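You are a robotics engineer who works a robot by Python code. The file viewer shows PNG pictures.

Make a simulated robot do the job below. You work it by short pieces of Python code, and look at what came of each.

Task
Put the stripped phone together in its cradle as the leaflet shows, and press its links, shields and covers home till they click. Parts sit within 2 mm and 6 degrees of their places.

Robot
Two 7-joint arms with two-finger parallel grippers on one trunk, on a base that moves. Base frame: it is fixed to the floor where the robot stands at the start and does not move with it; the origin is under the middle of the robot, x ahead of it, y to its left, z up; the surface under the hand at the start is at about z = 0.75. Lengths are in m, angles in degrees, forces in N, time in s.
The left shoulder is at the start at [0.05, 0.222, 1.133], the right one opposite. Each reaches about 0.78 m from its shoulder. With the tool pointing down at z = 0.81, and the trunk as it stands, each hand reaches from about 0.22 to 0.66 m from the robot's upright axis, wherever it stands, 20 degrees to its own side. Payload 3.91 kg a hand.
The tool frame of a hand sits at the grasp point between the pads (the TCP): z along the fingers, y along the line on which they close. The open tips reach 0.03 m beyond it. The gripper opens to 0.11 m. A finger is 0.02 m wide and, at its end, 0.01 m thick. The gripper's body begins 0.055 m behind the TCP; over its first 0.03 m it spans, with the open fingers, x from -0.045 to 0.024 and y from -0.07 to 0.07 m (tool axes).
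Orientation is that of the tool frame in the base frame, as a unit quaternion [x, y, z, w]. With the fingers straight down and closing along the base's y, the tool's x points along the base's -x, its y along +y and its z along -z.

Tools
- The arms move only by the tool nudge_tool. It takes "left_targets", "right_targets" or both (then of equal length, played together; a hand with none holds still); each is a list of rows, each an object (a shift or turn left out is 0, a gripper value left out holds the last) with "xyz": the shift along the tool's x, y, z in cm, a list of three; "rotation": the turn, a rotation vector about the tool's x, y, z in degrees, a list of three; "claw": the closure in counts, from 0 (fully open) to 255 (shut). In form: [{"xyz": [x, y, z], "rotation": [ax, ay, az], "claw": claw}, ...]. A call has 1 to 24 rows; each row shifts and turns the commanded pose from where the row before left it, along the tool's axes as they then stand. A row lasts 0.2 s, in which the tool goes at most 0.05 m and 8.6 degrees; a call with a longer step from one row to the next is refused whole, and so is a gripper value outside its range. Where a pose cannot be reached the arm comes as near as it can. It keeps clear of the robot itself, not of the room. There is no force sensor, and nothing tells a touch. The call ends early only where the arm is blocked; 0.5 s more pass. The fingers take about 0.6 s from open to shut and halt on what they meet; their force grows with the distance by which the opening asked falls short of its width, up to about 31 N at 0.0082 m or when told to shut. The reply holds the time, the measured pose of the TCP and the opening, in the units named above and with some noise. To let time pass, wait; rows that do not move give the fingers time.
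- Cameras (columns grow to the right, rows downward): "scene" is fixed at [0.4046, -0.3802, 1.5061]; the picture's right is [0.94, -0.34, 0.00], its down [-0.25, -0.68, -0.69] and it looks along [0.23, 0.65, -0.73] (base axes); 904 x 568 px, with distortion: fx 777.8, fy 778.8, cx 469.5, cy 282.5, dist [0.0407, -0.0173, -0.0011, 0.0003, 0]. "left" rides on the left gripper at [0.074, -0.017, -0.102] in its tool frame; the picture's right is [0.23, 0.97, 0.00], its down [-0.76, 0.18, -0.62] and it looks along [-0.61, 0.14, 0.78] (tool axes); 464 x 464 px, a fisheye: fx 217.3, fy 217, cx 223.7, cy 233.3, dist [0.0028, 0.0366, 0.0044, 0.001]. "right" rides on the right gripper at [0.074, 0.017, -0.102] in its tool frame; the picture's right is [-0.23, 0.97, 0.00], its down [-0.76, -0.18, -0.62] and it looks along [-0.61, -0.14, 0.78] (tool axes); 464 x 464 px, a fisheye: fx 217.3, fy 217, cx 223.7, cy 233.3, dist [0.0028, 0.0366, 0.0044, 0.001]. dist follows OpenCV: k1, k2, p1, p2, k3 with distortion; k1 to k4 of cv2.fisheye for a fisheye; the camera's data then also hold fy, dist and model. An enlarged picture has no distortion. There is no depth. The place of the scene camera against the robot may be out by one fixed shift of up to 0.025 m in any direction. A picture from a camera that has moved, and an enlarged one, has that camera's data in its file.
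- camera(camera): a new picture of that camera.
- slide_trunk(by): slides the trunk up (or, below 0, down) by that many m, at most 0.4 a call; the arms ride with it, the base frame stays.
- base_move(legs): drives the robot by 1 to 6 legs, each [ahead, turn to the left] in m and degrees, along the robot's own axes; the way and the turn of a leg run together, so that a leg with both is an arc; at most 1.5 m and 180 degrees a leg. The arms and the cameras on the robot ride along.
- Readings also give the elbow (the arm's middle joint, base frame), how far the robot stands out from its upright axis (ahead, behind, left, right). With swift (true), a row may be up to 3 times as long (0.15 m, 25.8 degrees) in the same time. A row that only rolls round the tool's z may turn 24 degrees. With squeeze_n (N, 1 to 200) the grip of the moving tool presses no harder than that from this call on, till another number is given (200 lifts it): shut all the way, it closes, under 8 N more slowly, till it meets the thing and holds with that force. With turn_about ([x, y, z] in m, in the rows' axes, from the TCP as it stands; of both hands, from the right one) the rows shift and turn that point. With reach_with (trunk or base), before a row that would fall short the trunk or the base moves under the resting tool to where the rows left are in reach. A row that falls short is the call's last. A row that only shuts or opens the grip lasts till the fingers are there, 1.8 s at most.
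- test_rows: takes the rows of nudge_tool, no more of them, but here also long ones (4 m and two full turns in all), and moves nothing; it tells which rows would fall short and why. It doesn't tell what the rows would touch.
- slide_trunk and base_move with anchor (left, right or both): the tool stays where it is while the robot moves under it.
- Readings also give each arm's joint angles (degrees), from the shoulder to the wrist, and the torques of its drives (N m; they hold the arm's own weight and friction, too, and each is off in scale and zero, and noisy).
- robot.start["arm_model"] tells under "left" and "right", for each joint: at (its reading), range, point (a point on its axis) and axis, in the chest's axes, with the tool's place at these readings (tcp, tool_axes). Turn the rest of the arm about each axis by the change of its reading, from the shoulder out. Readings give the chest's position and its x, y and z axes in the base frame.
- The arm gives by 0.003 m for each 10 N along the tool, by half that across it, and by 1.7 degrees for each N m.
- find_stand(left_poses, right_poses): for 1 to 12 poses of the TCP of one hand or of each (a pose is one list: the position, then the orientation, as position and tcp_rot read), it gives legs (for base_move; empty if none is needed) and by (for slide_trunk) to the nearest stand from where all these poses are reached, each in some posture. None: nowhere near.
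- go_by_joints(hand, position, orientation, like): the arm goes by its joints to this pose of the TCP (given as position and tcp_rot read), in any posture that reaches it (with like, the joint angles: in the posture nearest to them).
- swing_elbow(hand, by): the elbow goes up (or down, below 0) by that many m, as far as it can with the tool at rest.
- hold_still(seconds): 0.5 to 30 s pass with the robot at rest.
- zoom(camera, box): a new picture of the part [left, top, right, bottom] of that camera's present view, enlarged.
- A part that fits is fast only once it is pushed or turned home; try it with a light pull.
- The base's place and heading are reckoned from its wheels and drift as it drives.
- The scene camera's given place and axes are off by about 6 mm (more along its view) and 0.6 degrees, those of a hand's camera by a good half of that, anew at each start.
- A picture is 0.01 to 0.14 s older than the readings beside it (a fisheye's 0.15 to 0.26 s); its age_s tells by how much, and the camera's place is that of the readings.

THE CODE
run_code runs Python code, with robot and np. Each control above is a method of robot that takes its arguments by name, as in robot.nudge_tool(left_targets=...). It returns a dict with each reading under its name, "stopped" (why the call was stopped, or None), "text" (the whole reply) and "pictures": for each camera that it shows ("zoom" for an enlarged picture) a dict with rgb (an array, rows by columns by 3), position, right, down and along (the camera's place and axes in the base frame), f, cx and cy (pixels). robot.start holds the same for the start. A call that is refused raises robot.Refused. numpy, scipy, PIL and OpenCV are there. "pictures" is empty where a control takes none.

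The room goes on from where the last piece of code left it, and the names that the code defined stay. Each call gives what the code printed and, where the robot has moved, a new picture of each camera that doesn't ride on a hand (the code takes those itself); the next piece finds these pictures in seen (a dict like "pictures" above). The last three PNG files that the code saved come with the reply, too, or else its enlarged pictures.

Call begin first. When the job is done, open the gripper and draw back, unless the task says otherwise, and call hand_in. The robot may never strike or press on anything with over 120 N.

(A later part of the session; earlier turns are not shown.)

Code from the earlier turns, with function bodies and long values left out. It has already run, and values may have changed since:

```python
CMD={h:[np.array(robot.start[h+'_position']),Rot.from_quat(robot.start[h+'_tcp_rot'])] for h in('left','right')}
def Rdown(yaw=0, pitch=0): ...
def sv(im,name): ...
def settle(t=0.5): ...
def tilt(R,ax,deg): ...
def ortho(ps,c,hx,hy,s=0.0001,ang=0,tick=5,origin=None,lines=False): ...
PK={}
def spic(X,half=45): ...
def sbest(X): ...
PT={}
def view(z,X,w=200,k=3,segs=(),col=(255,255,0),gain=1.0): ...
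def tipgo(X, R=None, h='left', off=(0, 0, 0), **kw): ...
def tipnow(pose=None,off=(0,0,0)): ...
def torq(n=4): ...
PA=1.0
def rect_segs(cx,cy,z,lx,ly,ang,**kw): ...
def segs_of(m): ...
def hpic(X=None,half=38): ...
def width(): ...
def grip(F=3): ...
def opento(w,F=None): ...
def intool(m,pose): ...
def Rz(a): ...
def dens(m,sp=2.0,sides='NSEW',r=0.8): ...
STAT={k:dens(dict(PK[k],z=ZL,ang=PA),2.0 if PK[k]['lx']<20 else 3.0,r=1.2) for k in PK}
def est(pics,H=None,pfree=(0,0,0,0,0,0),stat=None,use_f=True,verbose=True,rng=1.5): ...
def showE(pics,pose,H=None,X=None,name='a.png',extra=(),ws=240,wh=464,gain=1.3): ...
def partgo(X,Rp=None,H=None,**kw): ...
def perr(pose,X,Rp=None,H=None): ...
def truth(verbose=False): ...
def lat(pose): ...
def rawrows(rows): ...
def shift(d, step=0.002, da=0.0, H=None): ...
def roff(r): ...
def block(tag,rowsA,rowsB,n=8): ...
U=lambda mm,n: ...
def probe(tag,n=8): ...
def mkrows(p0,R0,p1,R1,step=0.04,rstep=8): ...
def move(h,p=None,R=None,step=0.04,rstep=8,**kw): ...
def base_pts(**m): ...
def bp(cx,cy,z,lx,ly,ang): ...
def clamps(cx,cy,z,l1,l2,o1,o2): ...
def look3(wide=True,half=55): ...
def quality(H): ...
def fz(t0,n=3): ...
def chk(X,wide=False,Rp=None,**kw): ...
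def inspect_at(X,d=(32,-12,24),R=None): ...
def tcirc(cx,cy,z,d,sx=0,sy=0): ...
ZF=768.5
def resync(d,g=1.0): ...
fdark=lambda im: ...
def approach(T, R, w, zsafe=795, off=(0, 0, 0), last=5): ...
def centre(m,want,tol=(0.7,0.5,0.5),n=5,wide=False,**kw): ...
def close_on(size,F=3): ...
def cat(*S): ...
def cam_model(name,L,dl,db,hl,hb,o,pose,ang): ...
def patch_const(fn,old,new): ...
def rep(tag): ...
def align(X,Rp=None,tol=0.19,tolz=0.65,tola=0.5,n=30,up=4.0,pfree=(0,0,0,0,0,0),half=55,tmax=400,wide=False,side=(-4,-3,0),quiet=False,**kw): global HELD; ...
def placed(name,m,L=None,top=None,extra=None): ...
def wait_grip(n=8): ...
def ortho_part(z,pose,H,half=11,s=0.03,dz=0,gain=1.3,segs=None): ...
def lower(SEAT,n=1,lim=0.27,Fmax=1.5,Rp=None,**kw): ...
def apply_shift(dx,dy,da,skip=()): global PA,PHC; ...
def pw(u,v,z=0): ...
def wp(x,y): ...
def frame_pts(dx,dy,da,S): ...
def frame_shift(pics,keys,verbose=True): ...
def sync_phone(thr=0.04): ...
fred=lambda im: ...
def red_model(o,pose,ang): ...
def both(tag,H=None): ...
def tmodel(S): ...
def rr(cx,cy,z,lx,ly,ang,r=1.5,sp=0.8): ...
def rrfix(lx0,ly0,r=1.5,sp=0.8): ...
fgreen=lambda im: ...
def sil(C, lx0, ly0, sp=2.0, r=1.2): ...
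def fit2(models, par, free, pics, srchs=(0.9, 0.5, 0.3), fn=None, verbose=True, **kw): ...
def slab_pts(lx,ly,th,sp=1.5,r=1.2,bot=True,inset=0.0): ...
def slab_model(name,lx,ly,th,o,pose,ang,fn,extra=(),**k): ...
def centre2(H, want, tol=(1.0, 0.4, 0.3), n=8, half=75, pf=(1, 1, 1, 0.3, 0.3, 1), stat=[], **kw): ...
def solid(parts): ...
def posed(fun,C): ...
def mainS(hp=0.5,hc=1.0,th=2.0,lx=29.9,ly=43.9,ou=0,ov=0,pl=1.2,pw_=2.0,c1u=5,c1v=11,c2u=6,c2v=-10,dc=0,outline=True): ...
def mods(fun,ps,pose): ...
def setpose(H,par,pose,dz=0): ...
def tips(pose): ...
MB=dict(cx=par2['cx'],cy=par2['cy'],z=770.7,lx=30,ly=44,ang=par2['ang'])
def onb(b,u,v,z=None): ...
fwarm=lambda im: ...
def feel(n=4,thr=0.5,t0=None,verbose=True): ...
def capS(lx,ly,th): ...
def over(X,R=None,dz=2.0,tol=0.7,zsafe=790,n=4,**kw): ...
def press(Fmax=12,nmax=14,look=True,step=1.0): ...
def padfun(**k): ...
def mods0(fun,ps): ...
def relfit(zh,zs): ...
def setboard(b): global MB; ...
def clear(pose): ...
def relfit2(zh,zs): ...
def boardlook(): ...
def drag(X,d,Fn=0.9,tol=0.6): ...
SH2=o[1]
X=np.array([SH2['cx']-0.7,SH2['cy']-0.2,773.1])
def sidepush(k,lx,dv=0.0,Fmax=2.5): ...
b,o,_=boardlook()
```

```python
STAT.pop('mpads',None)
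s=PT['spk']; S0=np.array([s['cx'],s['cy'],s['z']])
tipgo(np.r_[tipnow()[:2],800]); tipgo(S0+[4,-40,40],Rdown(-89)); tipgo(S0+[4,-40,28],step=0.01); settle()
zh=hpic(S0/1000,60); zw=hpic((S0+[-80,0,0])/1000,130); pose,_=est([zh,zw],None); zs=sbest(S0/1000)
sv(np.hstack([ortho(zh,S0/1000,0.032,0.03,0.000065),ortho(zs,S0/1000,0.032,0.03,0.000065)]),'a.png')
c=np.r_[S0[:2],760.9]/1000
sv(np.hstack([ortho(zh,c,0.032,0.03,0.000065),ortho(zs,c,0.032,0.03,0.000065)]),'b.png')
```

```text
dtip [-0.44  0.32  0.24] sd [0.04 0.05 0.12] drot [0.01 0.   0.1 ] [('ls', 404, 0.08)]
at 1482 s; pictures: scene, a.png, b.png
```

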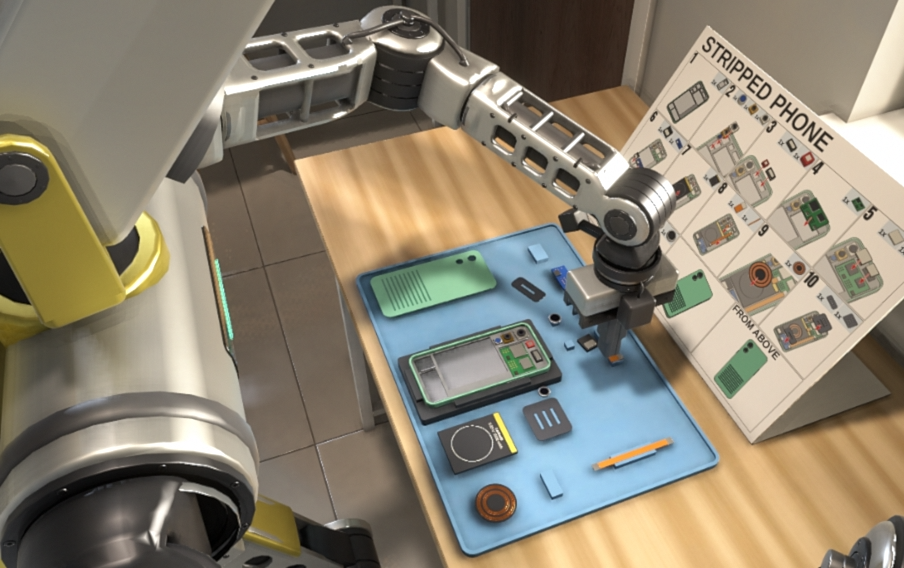

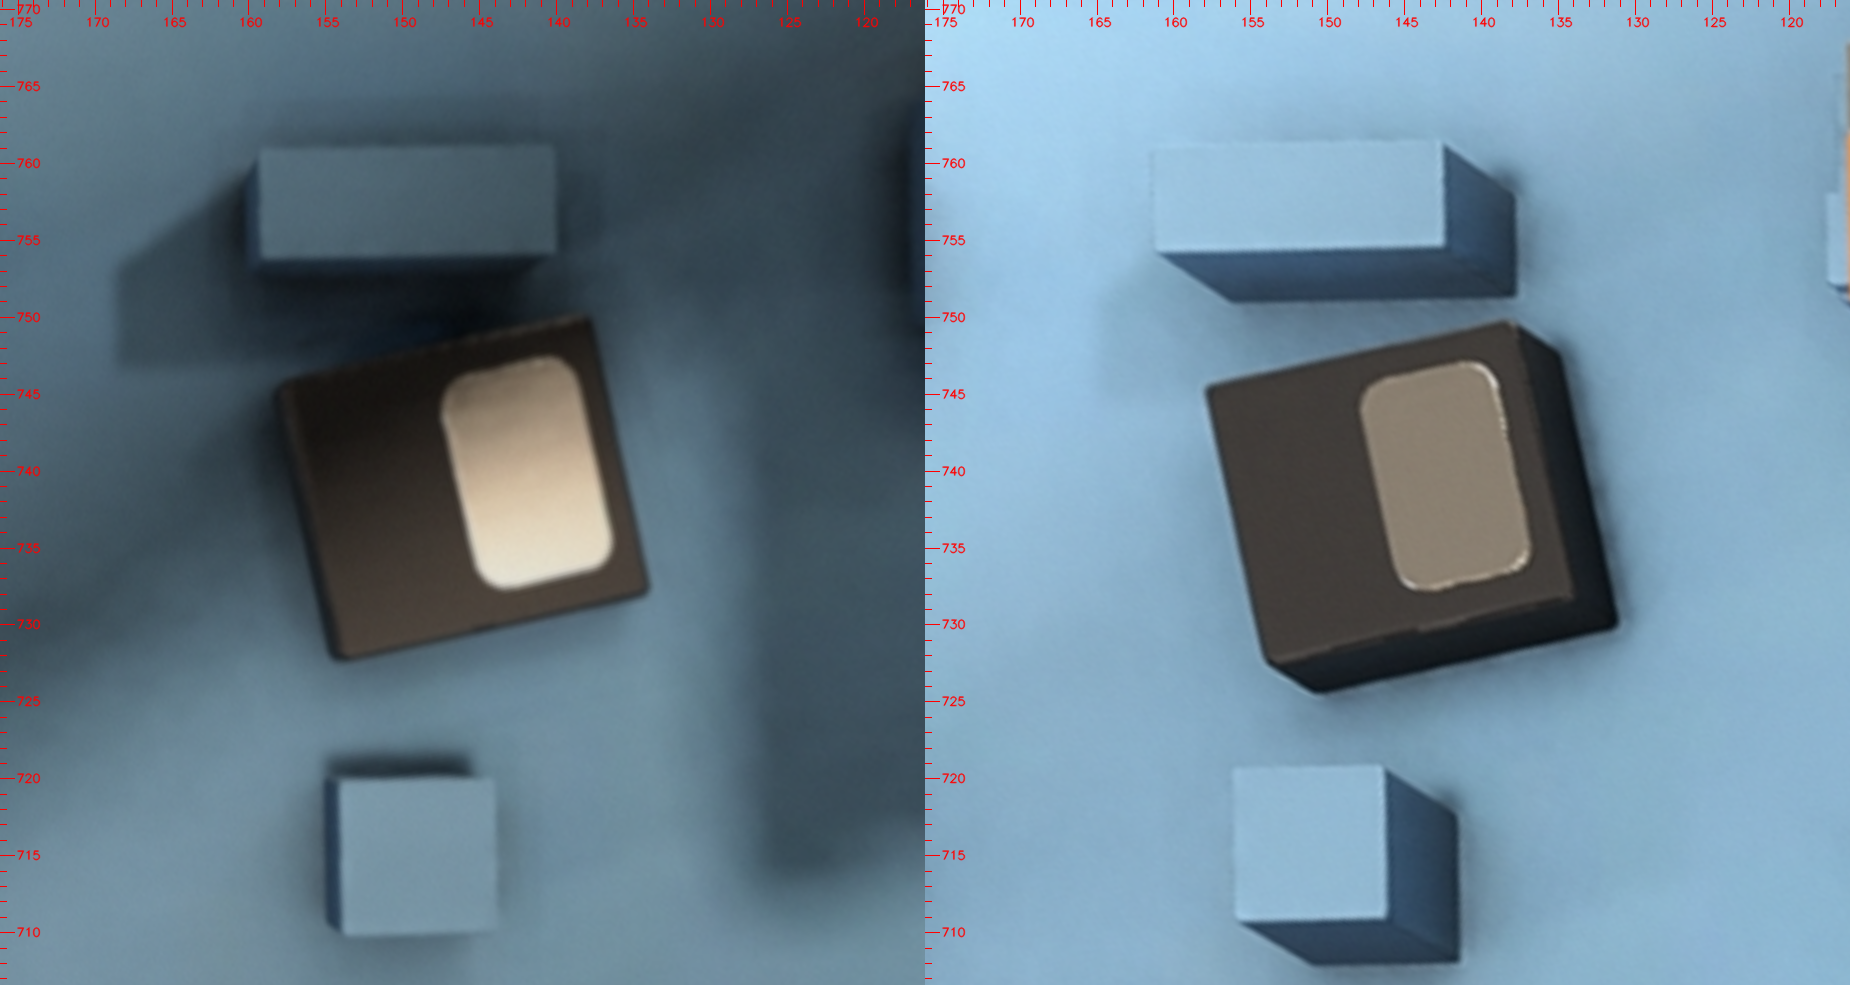

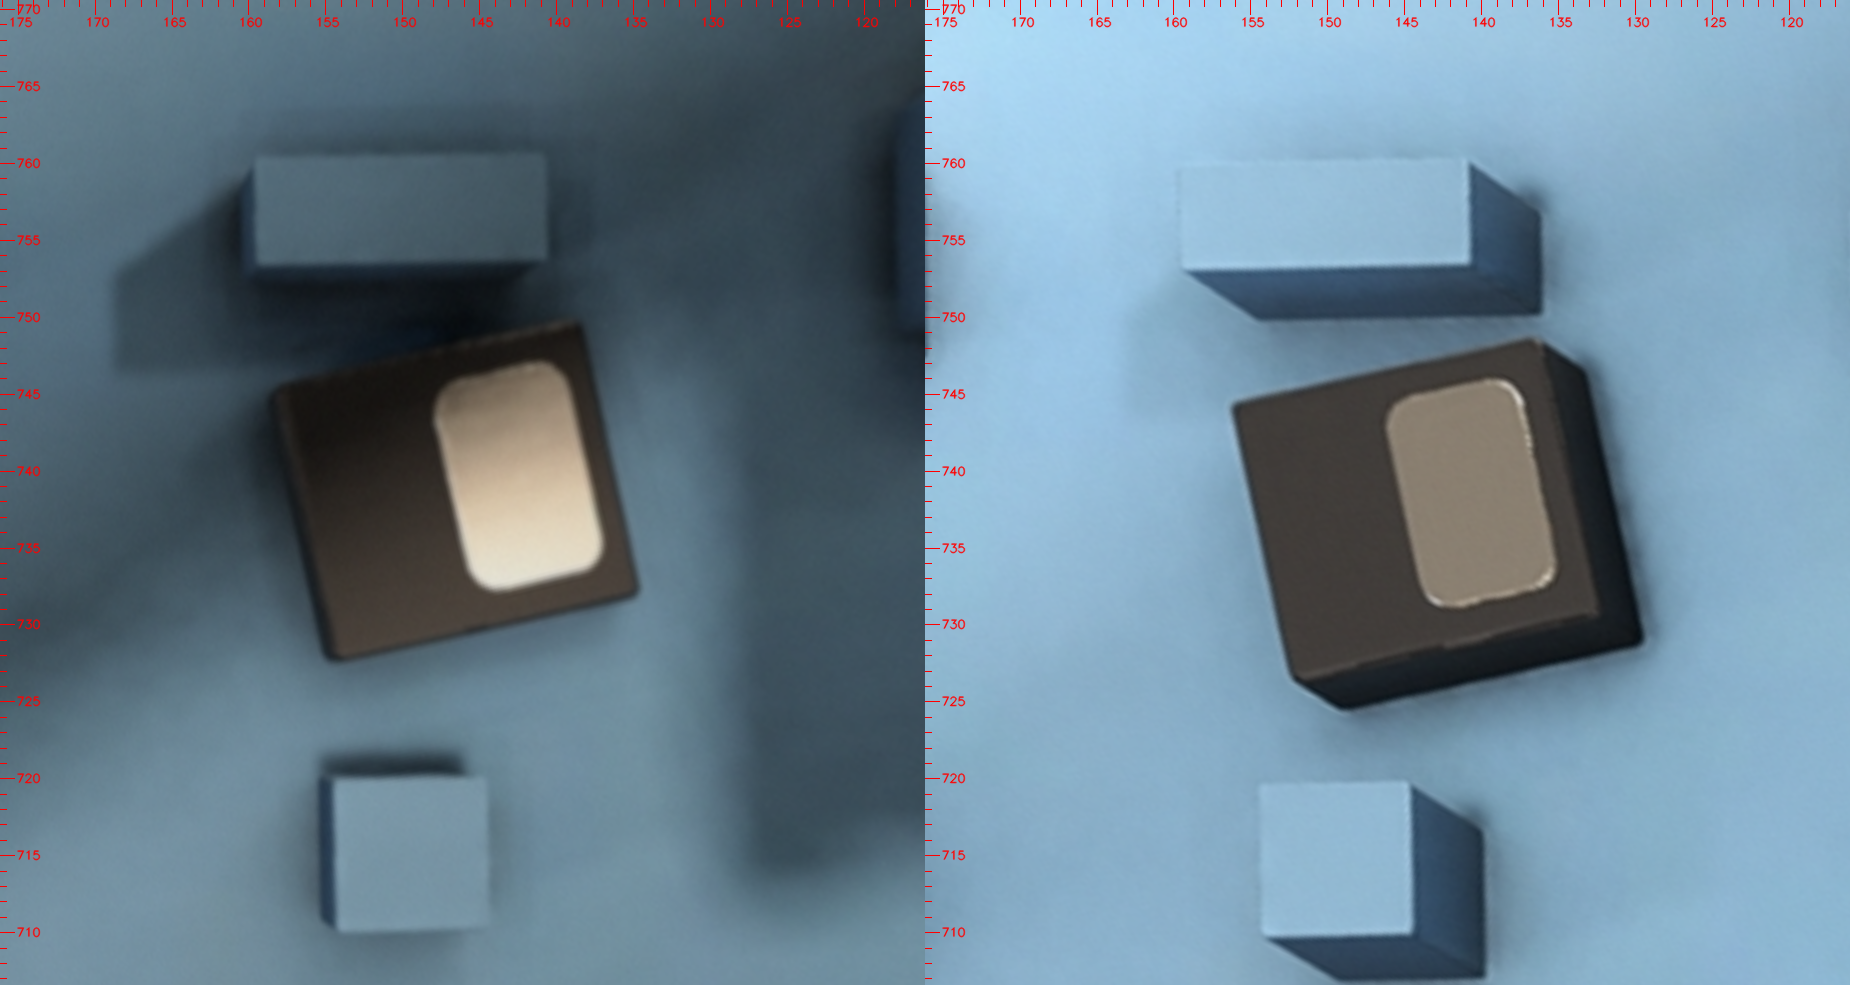

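```python
def spkS(lx=20.6,ly=18.6,th=4.4,pu=-4,pv=0,pl=9,pw_=14,hp=0.45):
    a=solid([(0,0,-th,0,lx,ly,1,(14,14),1.2)])
    P,N,T=dens(dict(cx=pu,cy=pv,z=hp,lx=pl,ly=pw_,ang=0),0.6,r=2.4)
    return cat(a,(P,-N,T,0*N))
par=dict(cx=738.6,cy=146.0,z=758.4,ang=102.5,sx=0,sy=0,lx=20.6,ly=18.6,th=4.4,pu=-4,pv=0,pl=9,pw_=14,hp=0.45)
par=fit2(mods0(spkS,[zh,zs]),par,['cx','cy','z','ang'],[zh,zs],fn=fdark)
par=fit2(mods0(spkS,[zh,zs]),par,['cx','cy','z','ang','lx','ly','th','pu','pv','pl','pw_','hp'],[zh,zs],fn=fdark,srchs=(0.5,0.4,0.3))
SPK=par
ims=[]
for z,mo in zip([zh,zs],mods0(spkS,[zh,zs])):
    P,N,T=mo(**par); S=[(p-t*0.0002,p+t*0.0002) for p,t in zip(P,T)]
    ims.append(view(z,S0/1000,200,4.5,S,gain=1.4))
sv(np.hstack(ims),'a.png')
```

```text
{'cx': 738.62, 'cy': 145.92, 'z': 758.58, 'ang': 102.22} n [91, 104] med 0.044
{'cx': 738.63, 'cy': 145.91, 'z': 758.65, 'ang': 102.33, 'lx': 20.71, 'ly': 18.49, 'th': 4.47, 'pu': -4.0, 'pv': 0.06, 'pl': 9.08, 'pw_': 14.1, 'hp': 0.37} n [86, 104] med 0.024
at 1482 s; pictures: a.png
```

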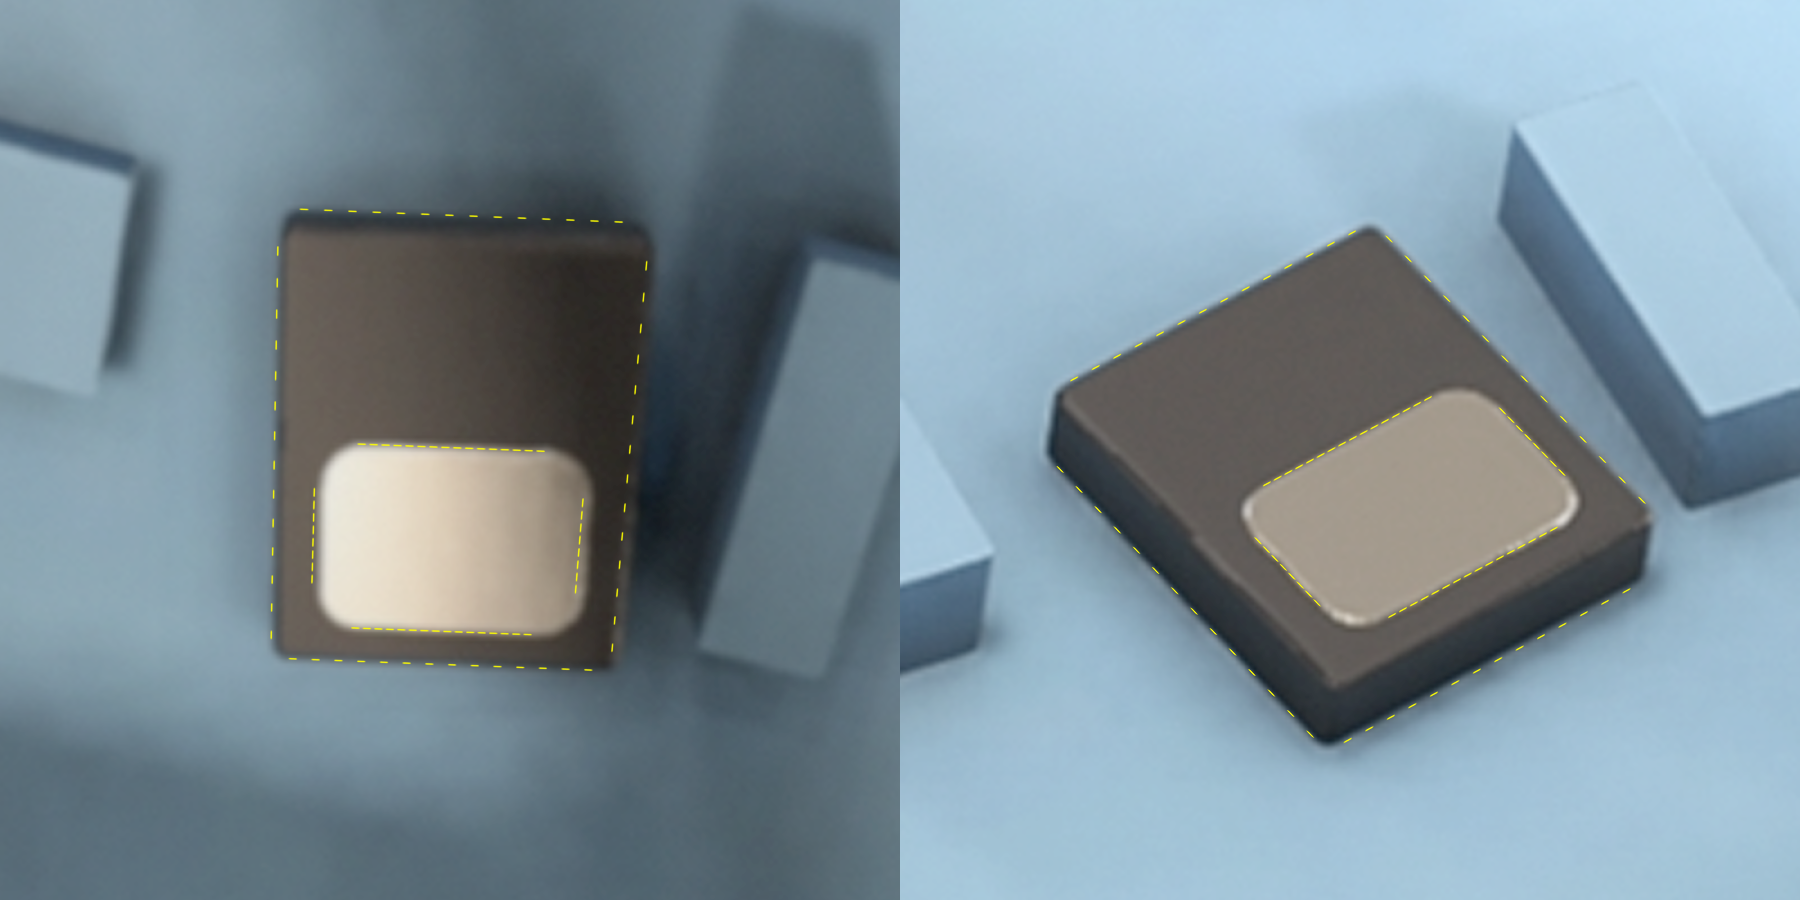

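```python
SPK.update(pv=0.0)
s=PT['spk']=dict(cx=SPK['cx'],cy=SPK['cy'],z=758.55,lx=20.7,ly=18.6,ang=SPK['ang']); S0=np.array([s['cx'],s['cy'],s['z']])
SPP=spkS(**{k:SPK[k] for k in('lx','ly','th','pu','pv','pl','pw_','hp')})
P,N,T=dens(dict(cx=-4,cy=0,z=0.45,lx=9.08,ly=14.1,ang=0),0.6,r=2.4)
STAT['part']=tmodel((P,N,T))(s['cx'],s['cy'],s['z'],s['ang'])
R=Rdown(s['ang']-90)
approach(S0+[0,0,3.5],R,25.0,zsafe=790,off=(-1.5,0,0))
def centre3(m,want,tol,n=5,Xw=None):
    want=np.array(want,float)
    for i in range(n):
        X=tipnow()/1000; Xw_=np.array([0.64,0.15,0.77]) if Xw is None else Xw
        pics=[hpic(X+CMD['left'][1].apply([0.004,0,0]),55),spic(X,75),hpic((X+Xw_)/2,130)]
        pose,_=est(pics,None,use_f=False,verbose=(i==0)); o=intool(m,pose); print(i,'in tool',o.round(2),'tip',tipnow(pose)); resync(tipnow(pose)-tipnow(),0.7)
        if (np.abs(o-want)<tol).all() or i==n-1: break
        d=pose[1].apply(o-want)+(tipnow(pose)-tipnow())
        shift([0,0,2.0]); shift(d+[0,0,-2.0]); settle()
    return pics,pose,o
pics,pose,o=centre3(s,(-1.5,0,3.5),(1.0,0.45,1.0))
showE(pics[:2],pose,None,ws=400,extra=[s])
```

```text
dtip [-0.32 -0.38  0.84] sd [0.02 0.03 0.06] drot [-0.04  0.12 -0.14] [('ls', 48, 0.02), ('ls', 298, 0.1)]
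0 in tool [-1.86  0.26  4.28] tip [736.88 145.27 762.84]
at 1491 s; pictures: scene, a.png
```

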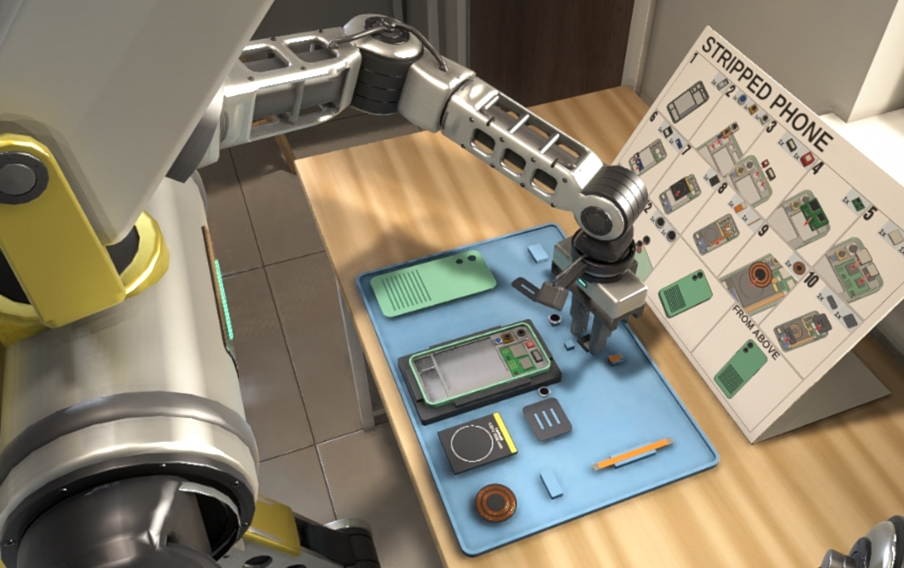

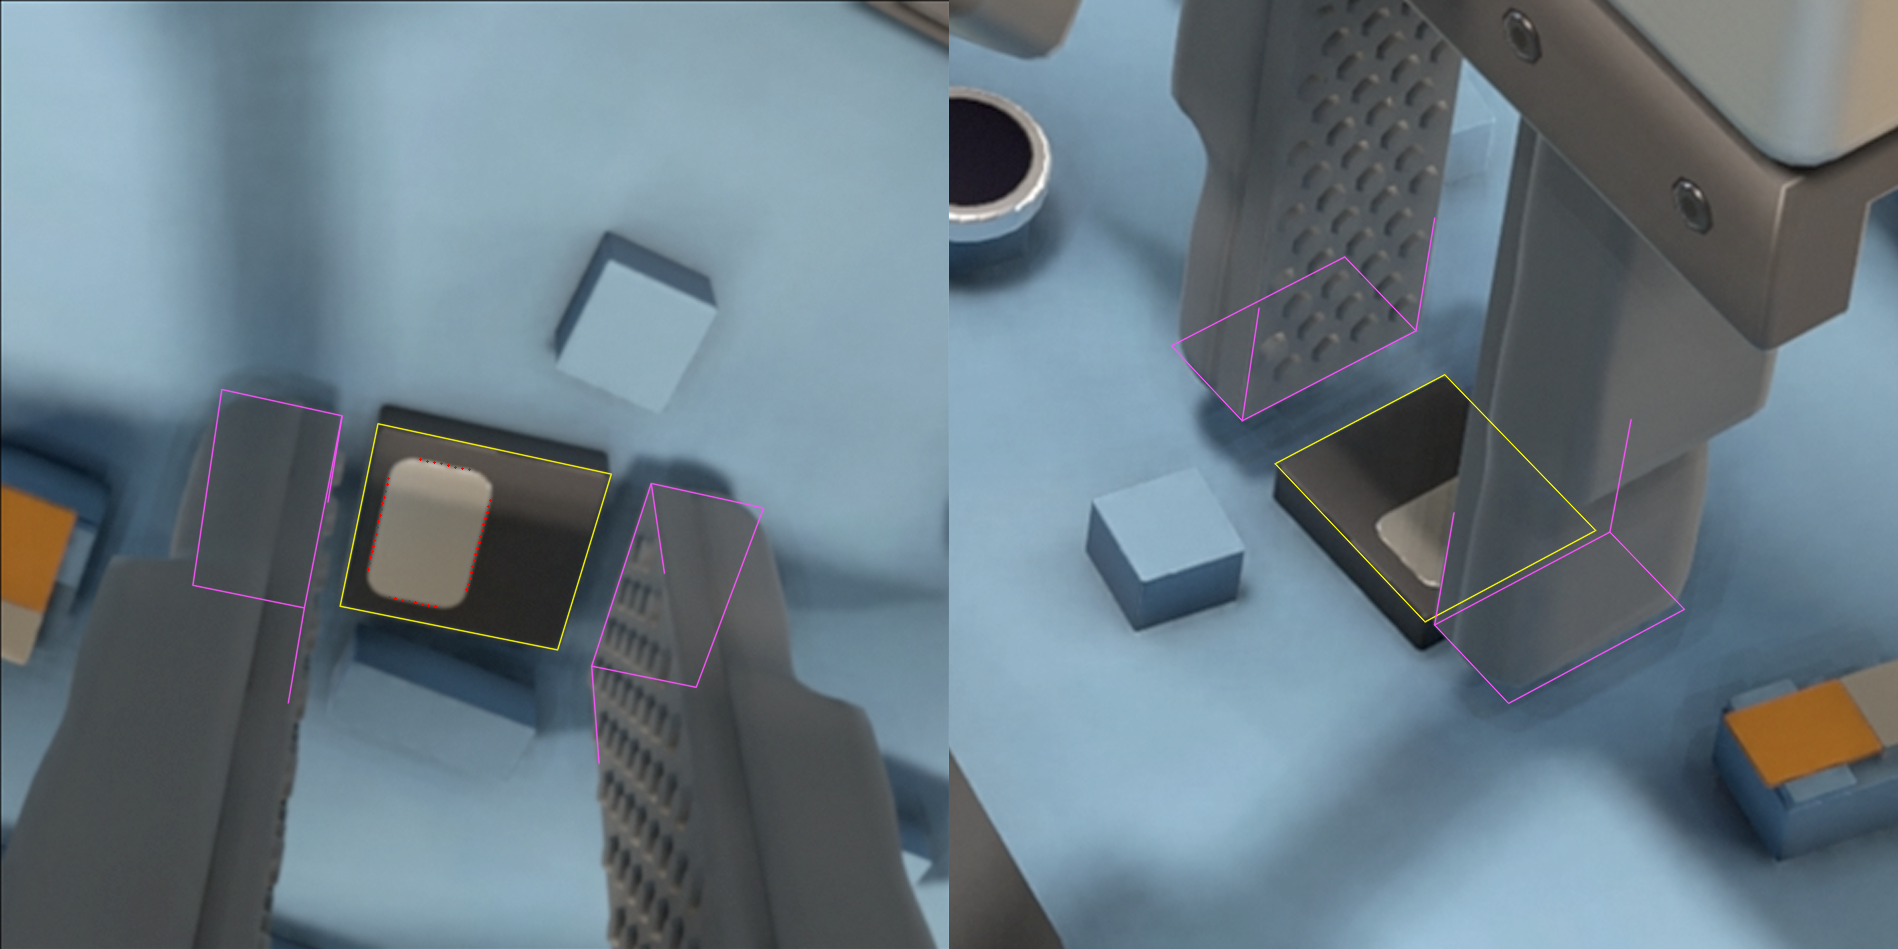

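```python
for i in range(5): shift([0,0,-1.0])
settle(); pics,pose,o=centre3(s,(-1.5,0,-0.8),(1.0,0.45,0.3))
STAT.pop('part')
print(opento(21-3.2,2),opento(21-7,3)); assert width()>19
mm=dict(cx=0,cy=0,z=0,lx=20.8,ly=18.7,ang=0)
HELD=dict(name='spk',t=np.array([o[0],0,o[2]-0.2]),R=Rdown(-90).inv(),pts=SPP[:3],face=SPP[3],fn=fdark,segs=rect_segs(**mm)+rect_segs(-4,0,0.4,9.08,14.1,0),boxes=[([0,0,-2.3],[10.5,9.5,2.3])],h=4.6)
shift([0,0,9],0.001); tipgo(np.r_[tipnow()[:2],800],step=0.01); print(width())
sync_phone()
m=PK['spk']; SEAT=np.array([m['cx'],m['cy'],ZF+4.6])
partgo(SEAT+[0,0,26],step=0.02); partgo(SEAT+[0,0,7],step=0.004); settle(); print(width())
pics=look3(True,55); pose,h=est(pics,HELD,(0.6,0.3,0.7,2,2,1),use_f=True); print(perr(pose,SEAT,None,h),tipnow(pose),quality(h))
showE(pics[:2],pose,h,ws=260,wh=464,extra=[m])
```

```text
dtip [-0.19 -0.16  0.19] sd [0.02 0.03 0.06] drot [-0.05  0.13 -0.12] [('ls', 49, 0.03), ('ls', 309, 0.09)]
0 in tool [-1.95  0.28 -0.78] tip [736.78 145.22 757.77]
20.5 20.5
20.5
{'dx': 0.03, 'dy': -0.0, 'da': 0.01} n 247 med 0.004
20.5
  dtip [0.5  0.64 0.33] sd [0.03 0.04 0.08] drot [0.   0.03 0.11] [('ls', 71, 0.09), ('lp', 85, 0.03), ('sf', 14, 0.11), ('sp', 70, 0.02), ('ls', 201, 0.1), ('lp', 78, 0.11)]
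  part in tool [-1.95 -0.1  -0.75] dR [ 0.19 -0.55 -0.01] sd [0.04 0.02 0.08 0.31 0.32 0.17]
(array([0.4 , 0.69, 7.09]), array([-0.54,  0.21,  0.12])) [536.44 176.81 779.44] {'ls': 201, 'lp': 85, 'sf': 14, 'sp': 70}
at 1507 s; pictures: scene, a.png
```

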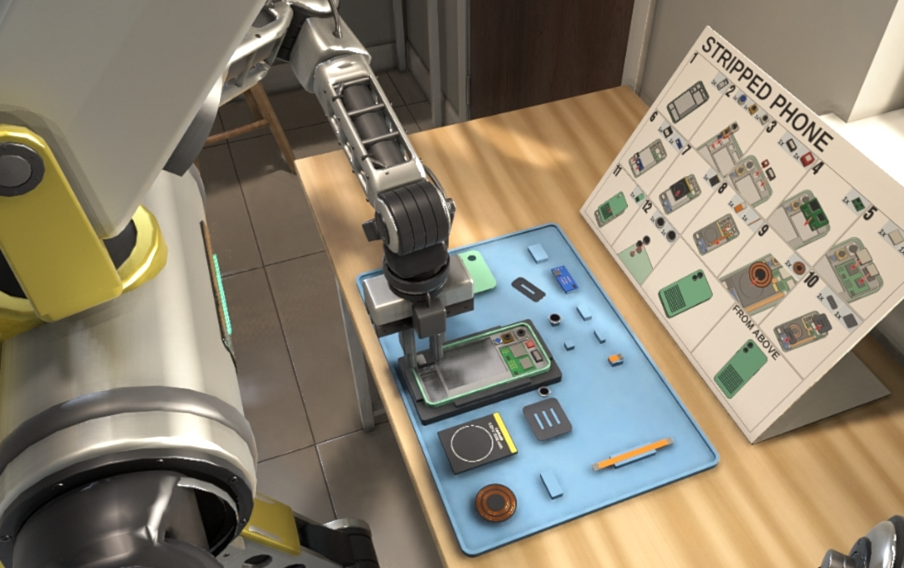

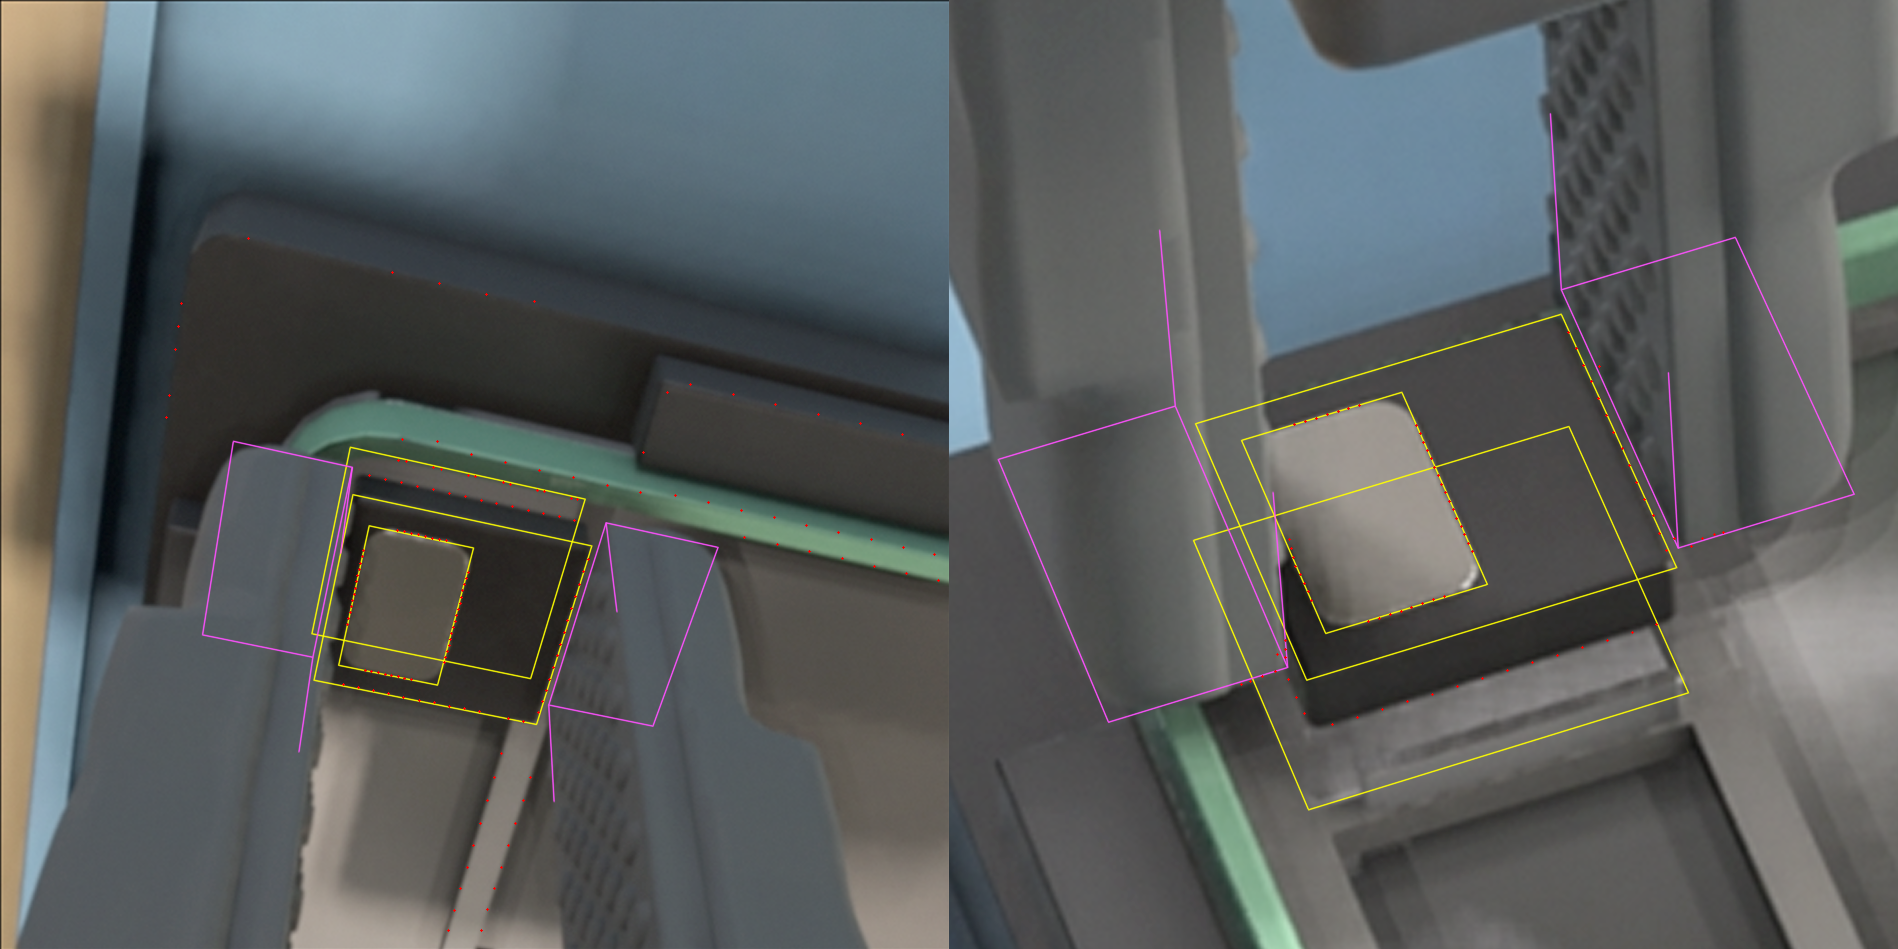

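```python
HELD=h; resync(tipnow(pose)-tipnow(),0.6); print(wp(m['cx'],m['cy']))
pics,pose,ok=align(SEAT+[0,0,4.75],tol=0.14,tola=0.4,tolz=0.55,n=30,up=3.0,wide=True,rng=1.2,tmax=600)
print(tips(pose))
if ok and tips(pose).min()>776.55:
    good,F,pics,pose=lower(SEAT,1,wide=True,rng=1.0); print(tips(pose))
showE(pics[:2],pose,HELD,ws=260,extra=[m])
```

```text
[-61.1   24.07]
  dtip [0.25 0.28 0.23] sd [0.02 0.02 0.04] drot [0.05 0.04 0.14] [('ls', 65, 0.08), ('lp', 85, 0.03), ('sp', 69, 0.02), ('ls', 201, 0.09), ('lp', 74, 0.1)]
0: 0.46 0.70 2.43 a0.2 | 1: 0.66 -0.41 -0.51 a0.1 | 2: 0.12 -0.06 -0.04 a0.1 OK dt [ 0.14 -0.07 -0.02] tilt [-0.56  0.21] 27
[777.07 777.05]
err [ 0.14 -0.12  3.85] [-0.58  0.26  0.18]
F [ 0.   0.  -0.2]
[776.21 776.16]
at 1515 s; pictures: scene, a.png
```

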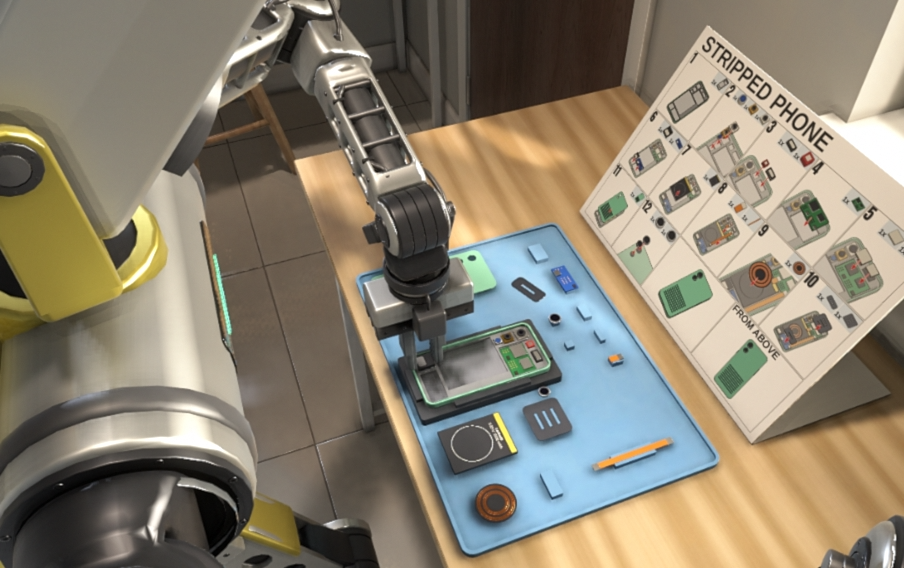

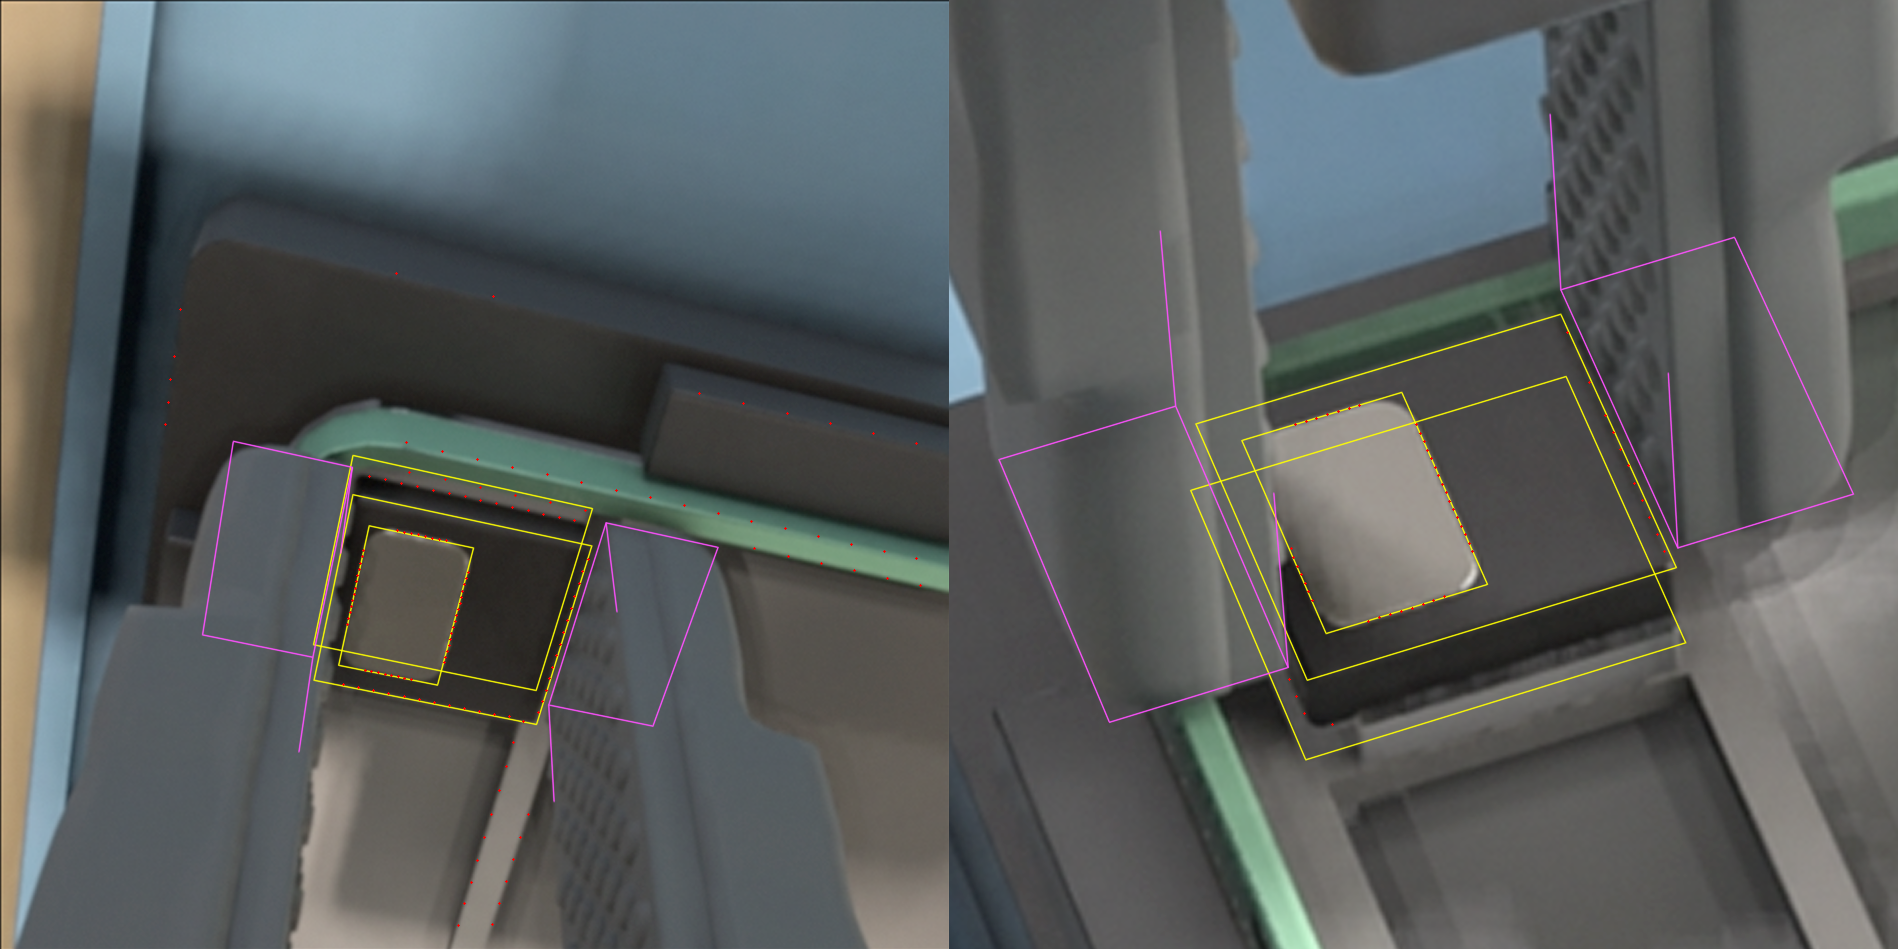

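```python
print(opento(24.5,3)); shift([0,0,2.0]); tipgo(np.r_[tipnow()[:2],797],step=0.005); opento(0,10)
zh,zs,zw=inspect_at(SEAT,d=(40,-14,26))
r=fit2(mods0(spkS,[zh,zs]),dict(SPK,cx=SEAT[0],cy=SEAT[1],z=SEAT[2],ang=PA,th=2.3),['cx','cy','z','ang','sx','sy'],[zh,zs],fn=fdark)
mm=dict(r,lx=20.8,ly=18.7)
sv(np.hstack([view(zh,SEAT/1000,400,2.3,segs_of(mm),gain=1.3),view(zs,SEAT/1000,240,3.833,segs_of(mm),gain=1.3)[:919]]),'a.png')
```

```text
24.7
  dtip [ 0.26 -0.23 -0.47] sd [0.05 0.04 0.14] drot [ 0.2  -0.07  0.03] [('ls', 133, 0.07), ('ls', 190, 0.09)]
{'cx': 536.25, 'cy': 174.26, 'z': 772.98, 'ang': 1.47, 'sx': -0.43, 'sy': -0.1} n [97, 90] med 0.073
at 1525 s; pictures: scene, a.png
```

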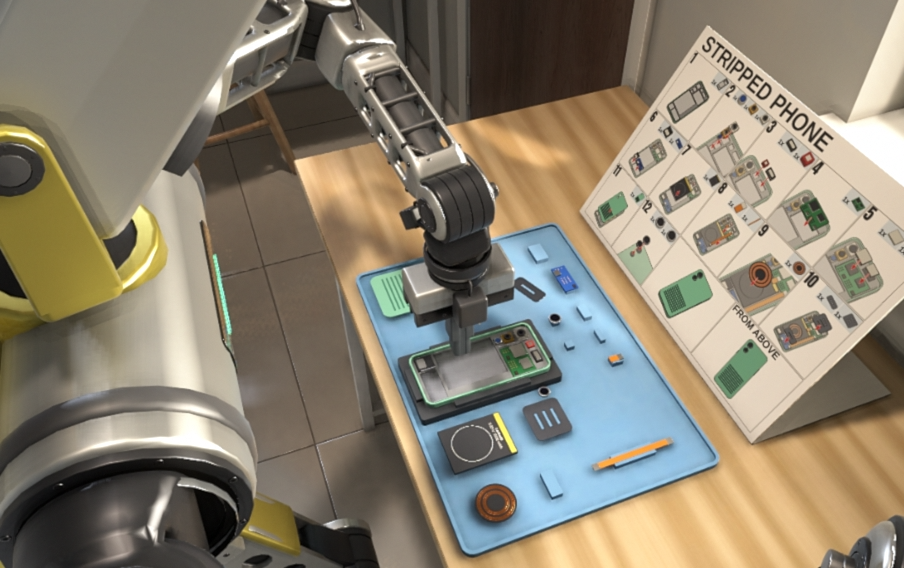

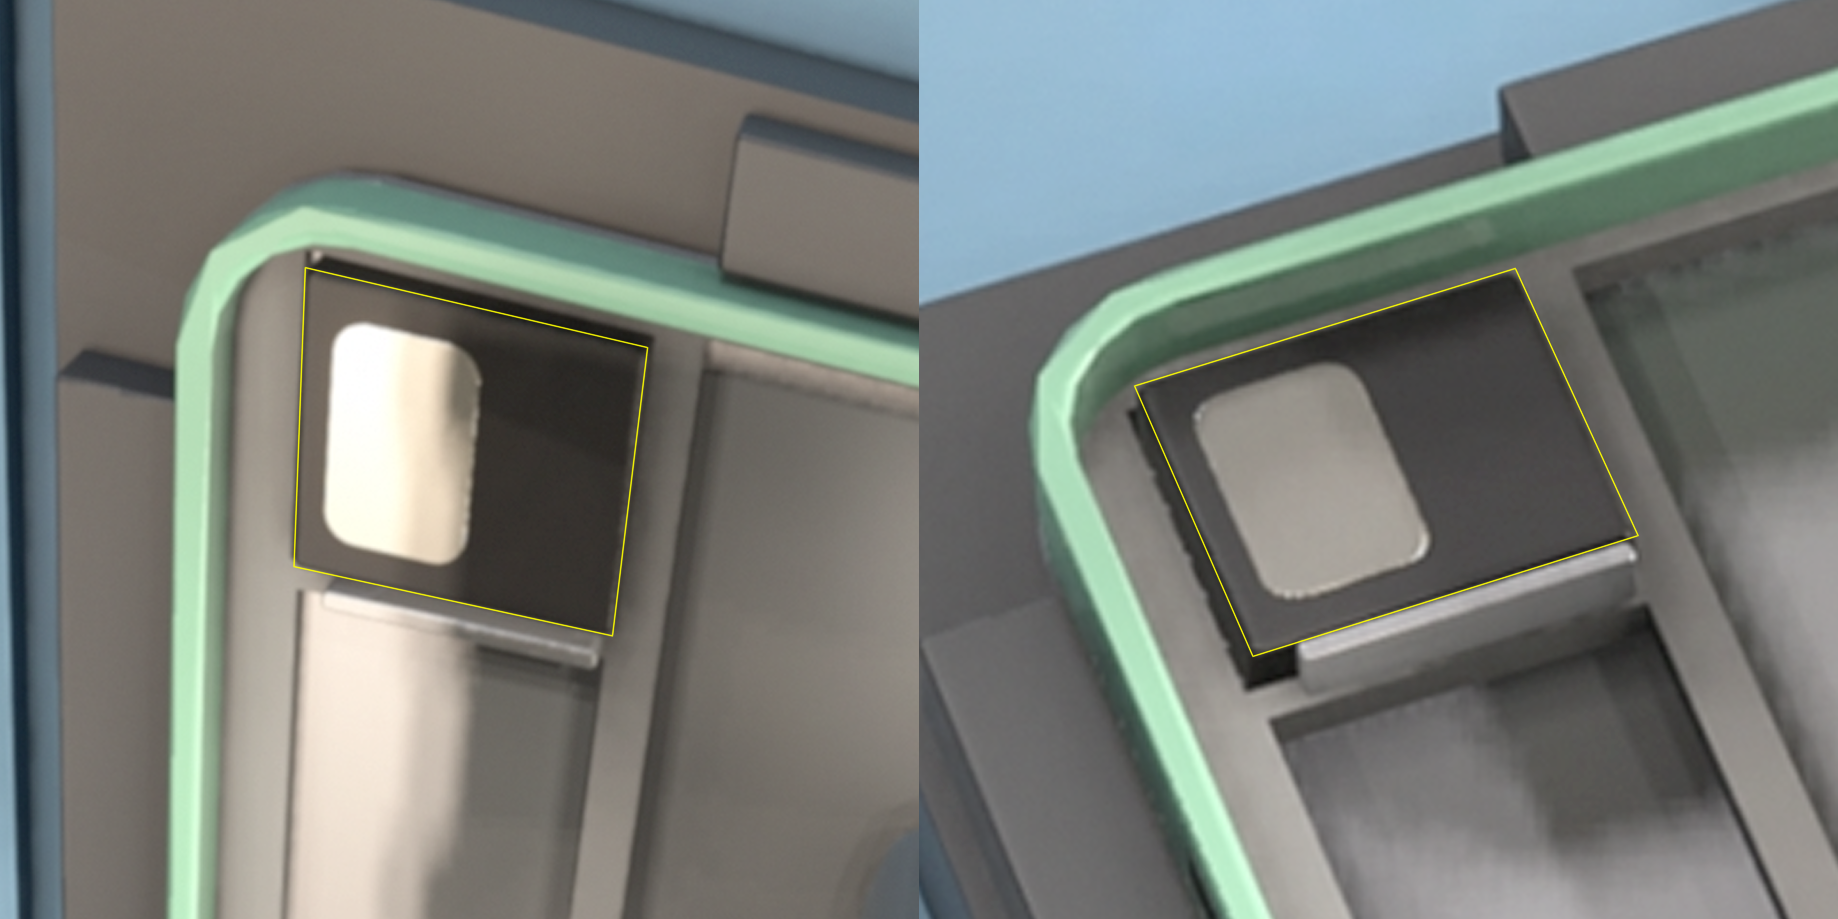

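```python
placed('spk',dict(mm,z=773.05)); STAT['spkf']=tmodel(dens(dict(cx=-4,cy=0,z=0.4,lx=9.08,ly=14.1,ang=0),1.0,r=2.4))(r['cx'],r['cy'],r['z'],r['ang'])
B0=np.array([755,250,763.0])
tipgo(np.r_[tipnow()[:2],805]); tipgo([735,205,805],Rdown(-89)); tipgo([735,205,792],step=0.01); settle()
zh=hpic(B0/1000,55); zw=hpic(np.array([670,180,765])/1000,130); pose,_=est([zh,zw],None); zs=sbest(B0/1000)
sv(np.hstack([ortho(zh,B0/1000,0.018,0.028,0.00006),ortho(zs,B0/1000,0.018,0.028,0.00006)]),'a.png')
sv(np.hstack([view(zh,B0/1000,400,2.3,gain=1.3),view(zs,B0/1000,240,3.833,gain=1.3)[:919]]),'b.png')
```

```text
dtip [ 0.17  0.23 -0.34] sd [0.06 0.17 0.27] drot [ 0.13 -0.13  0.02] [('ls', 180, 0.09)]
at 1529 s; pictures: scene, a.png, b.png
```

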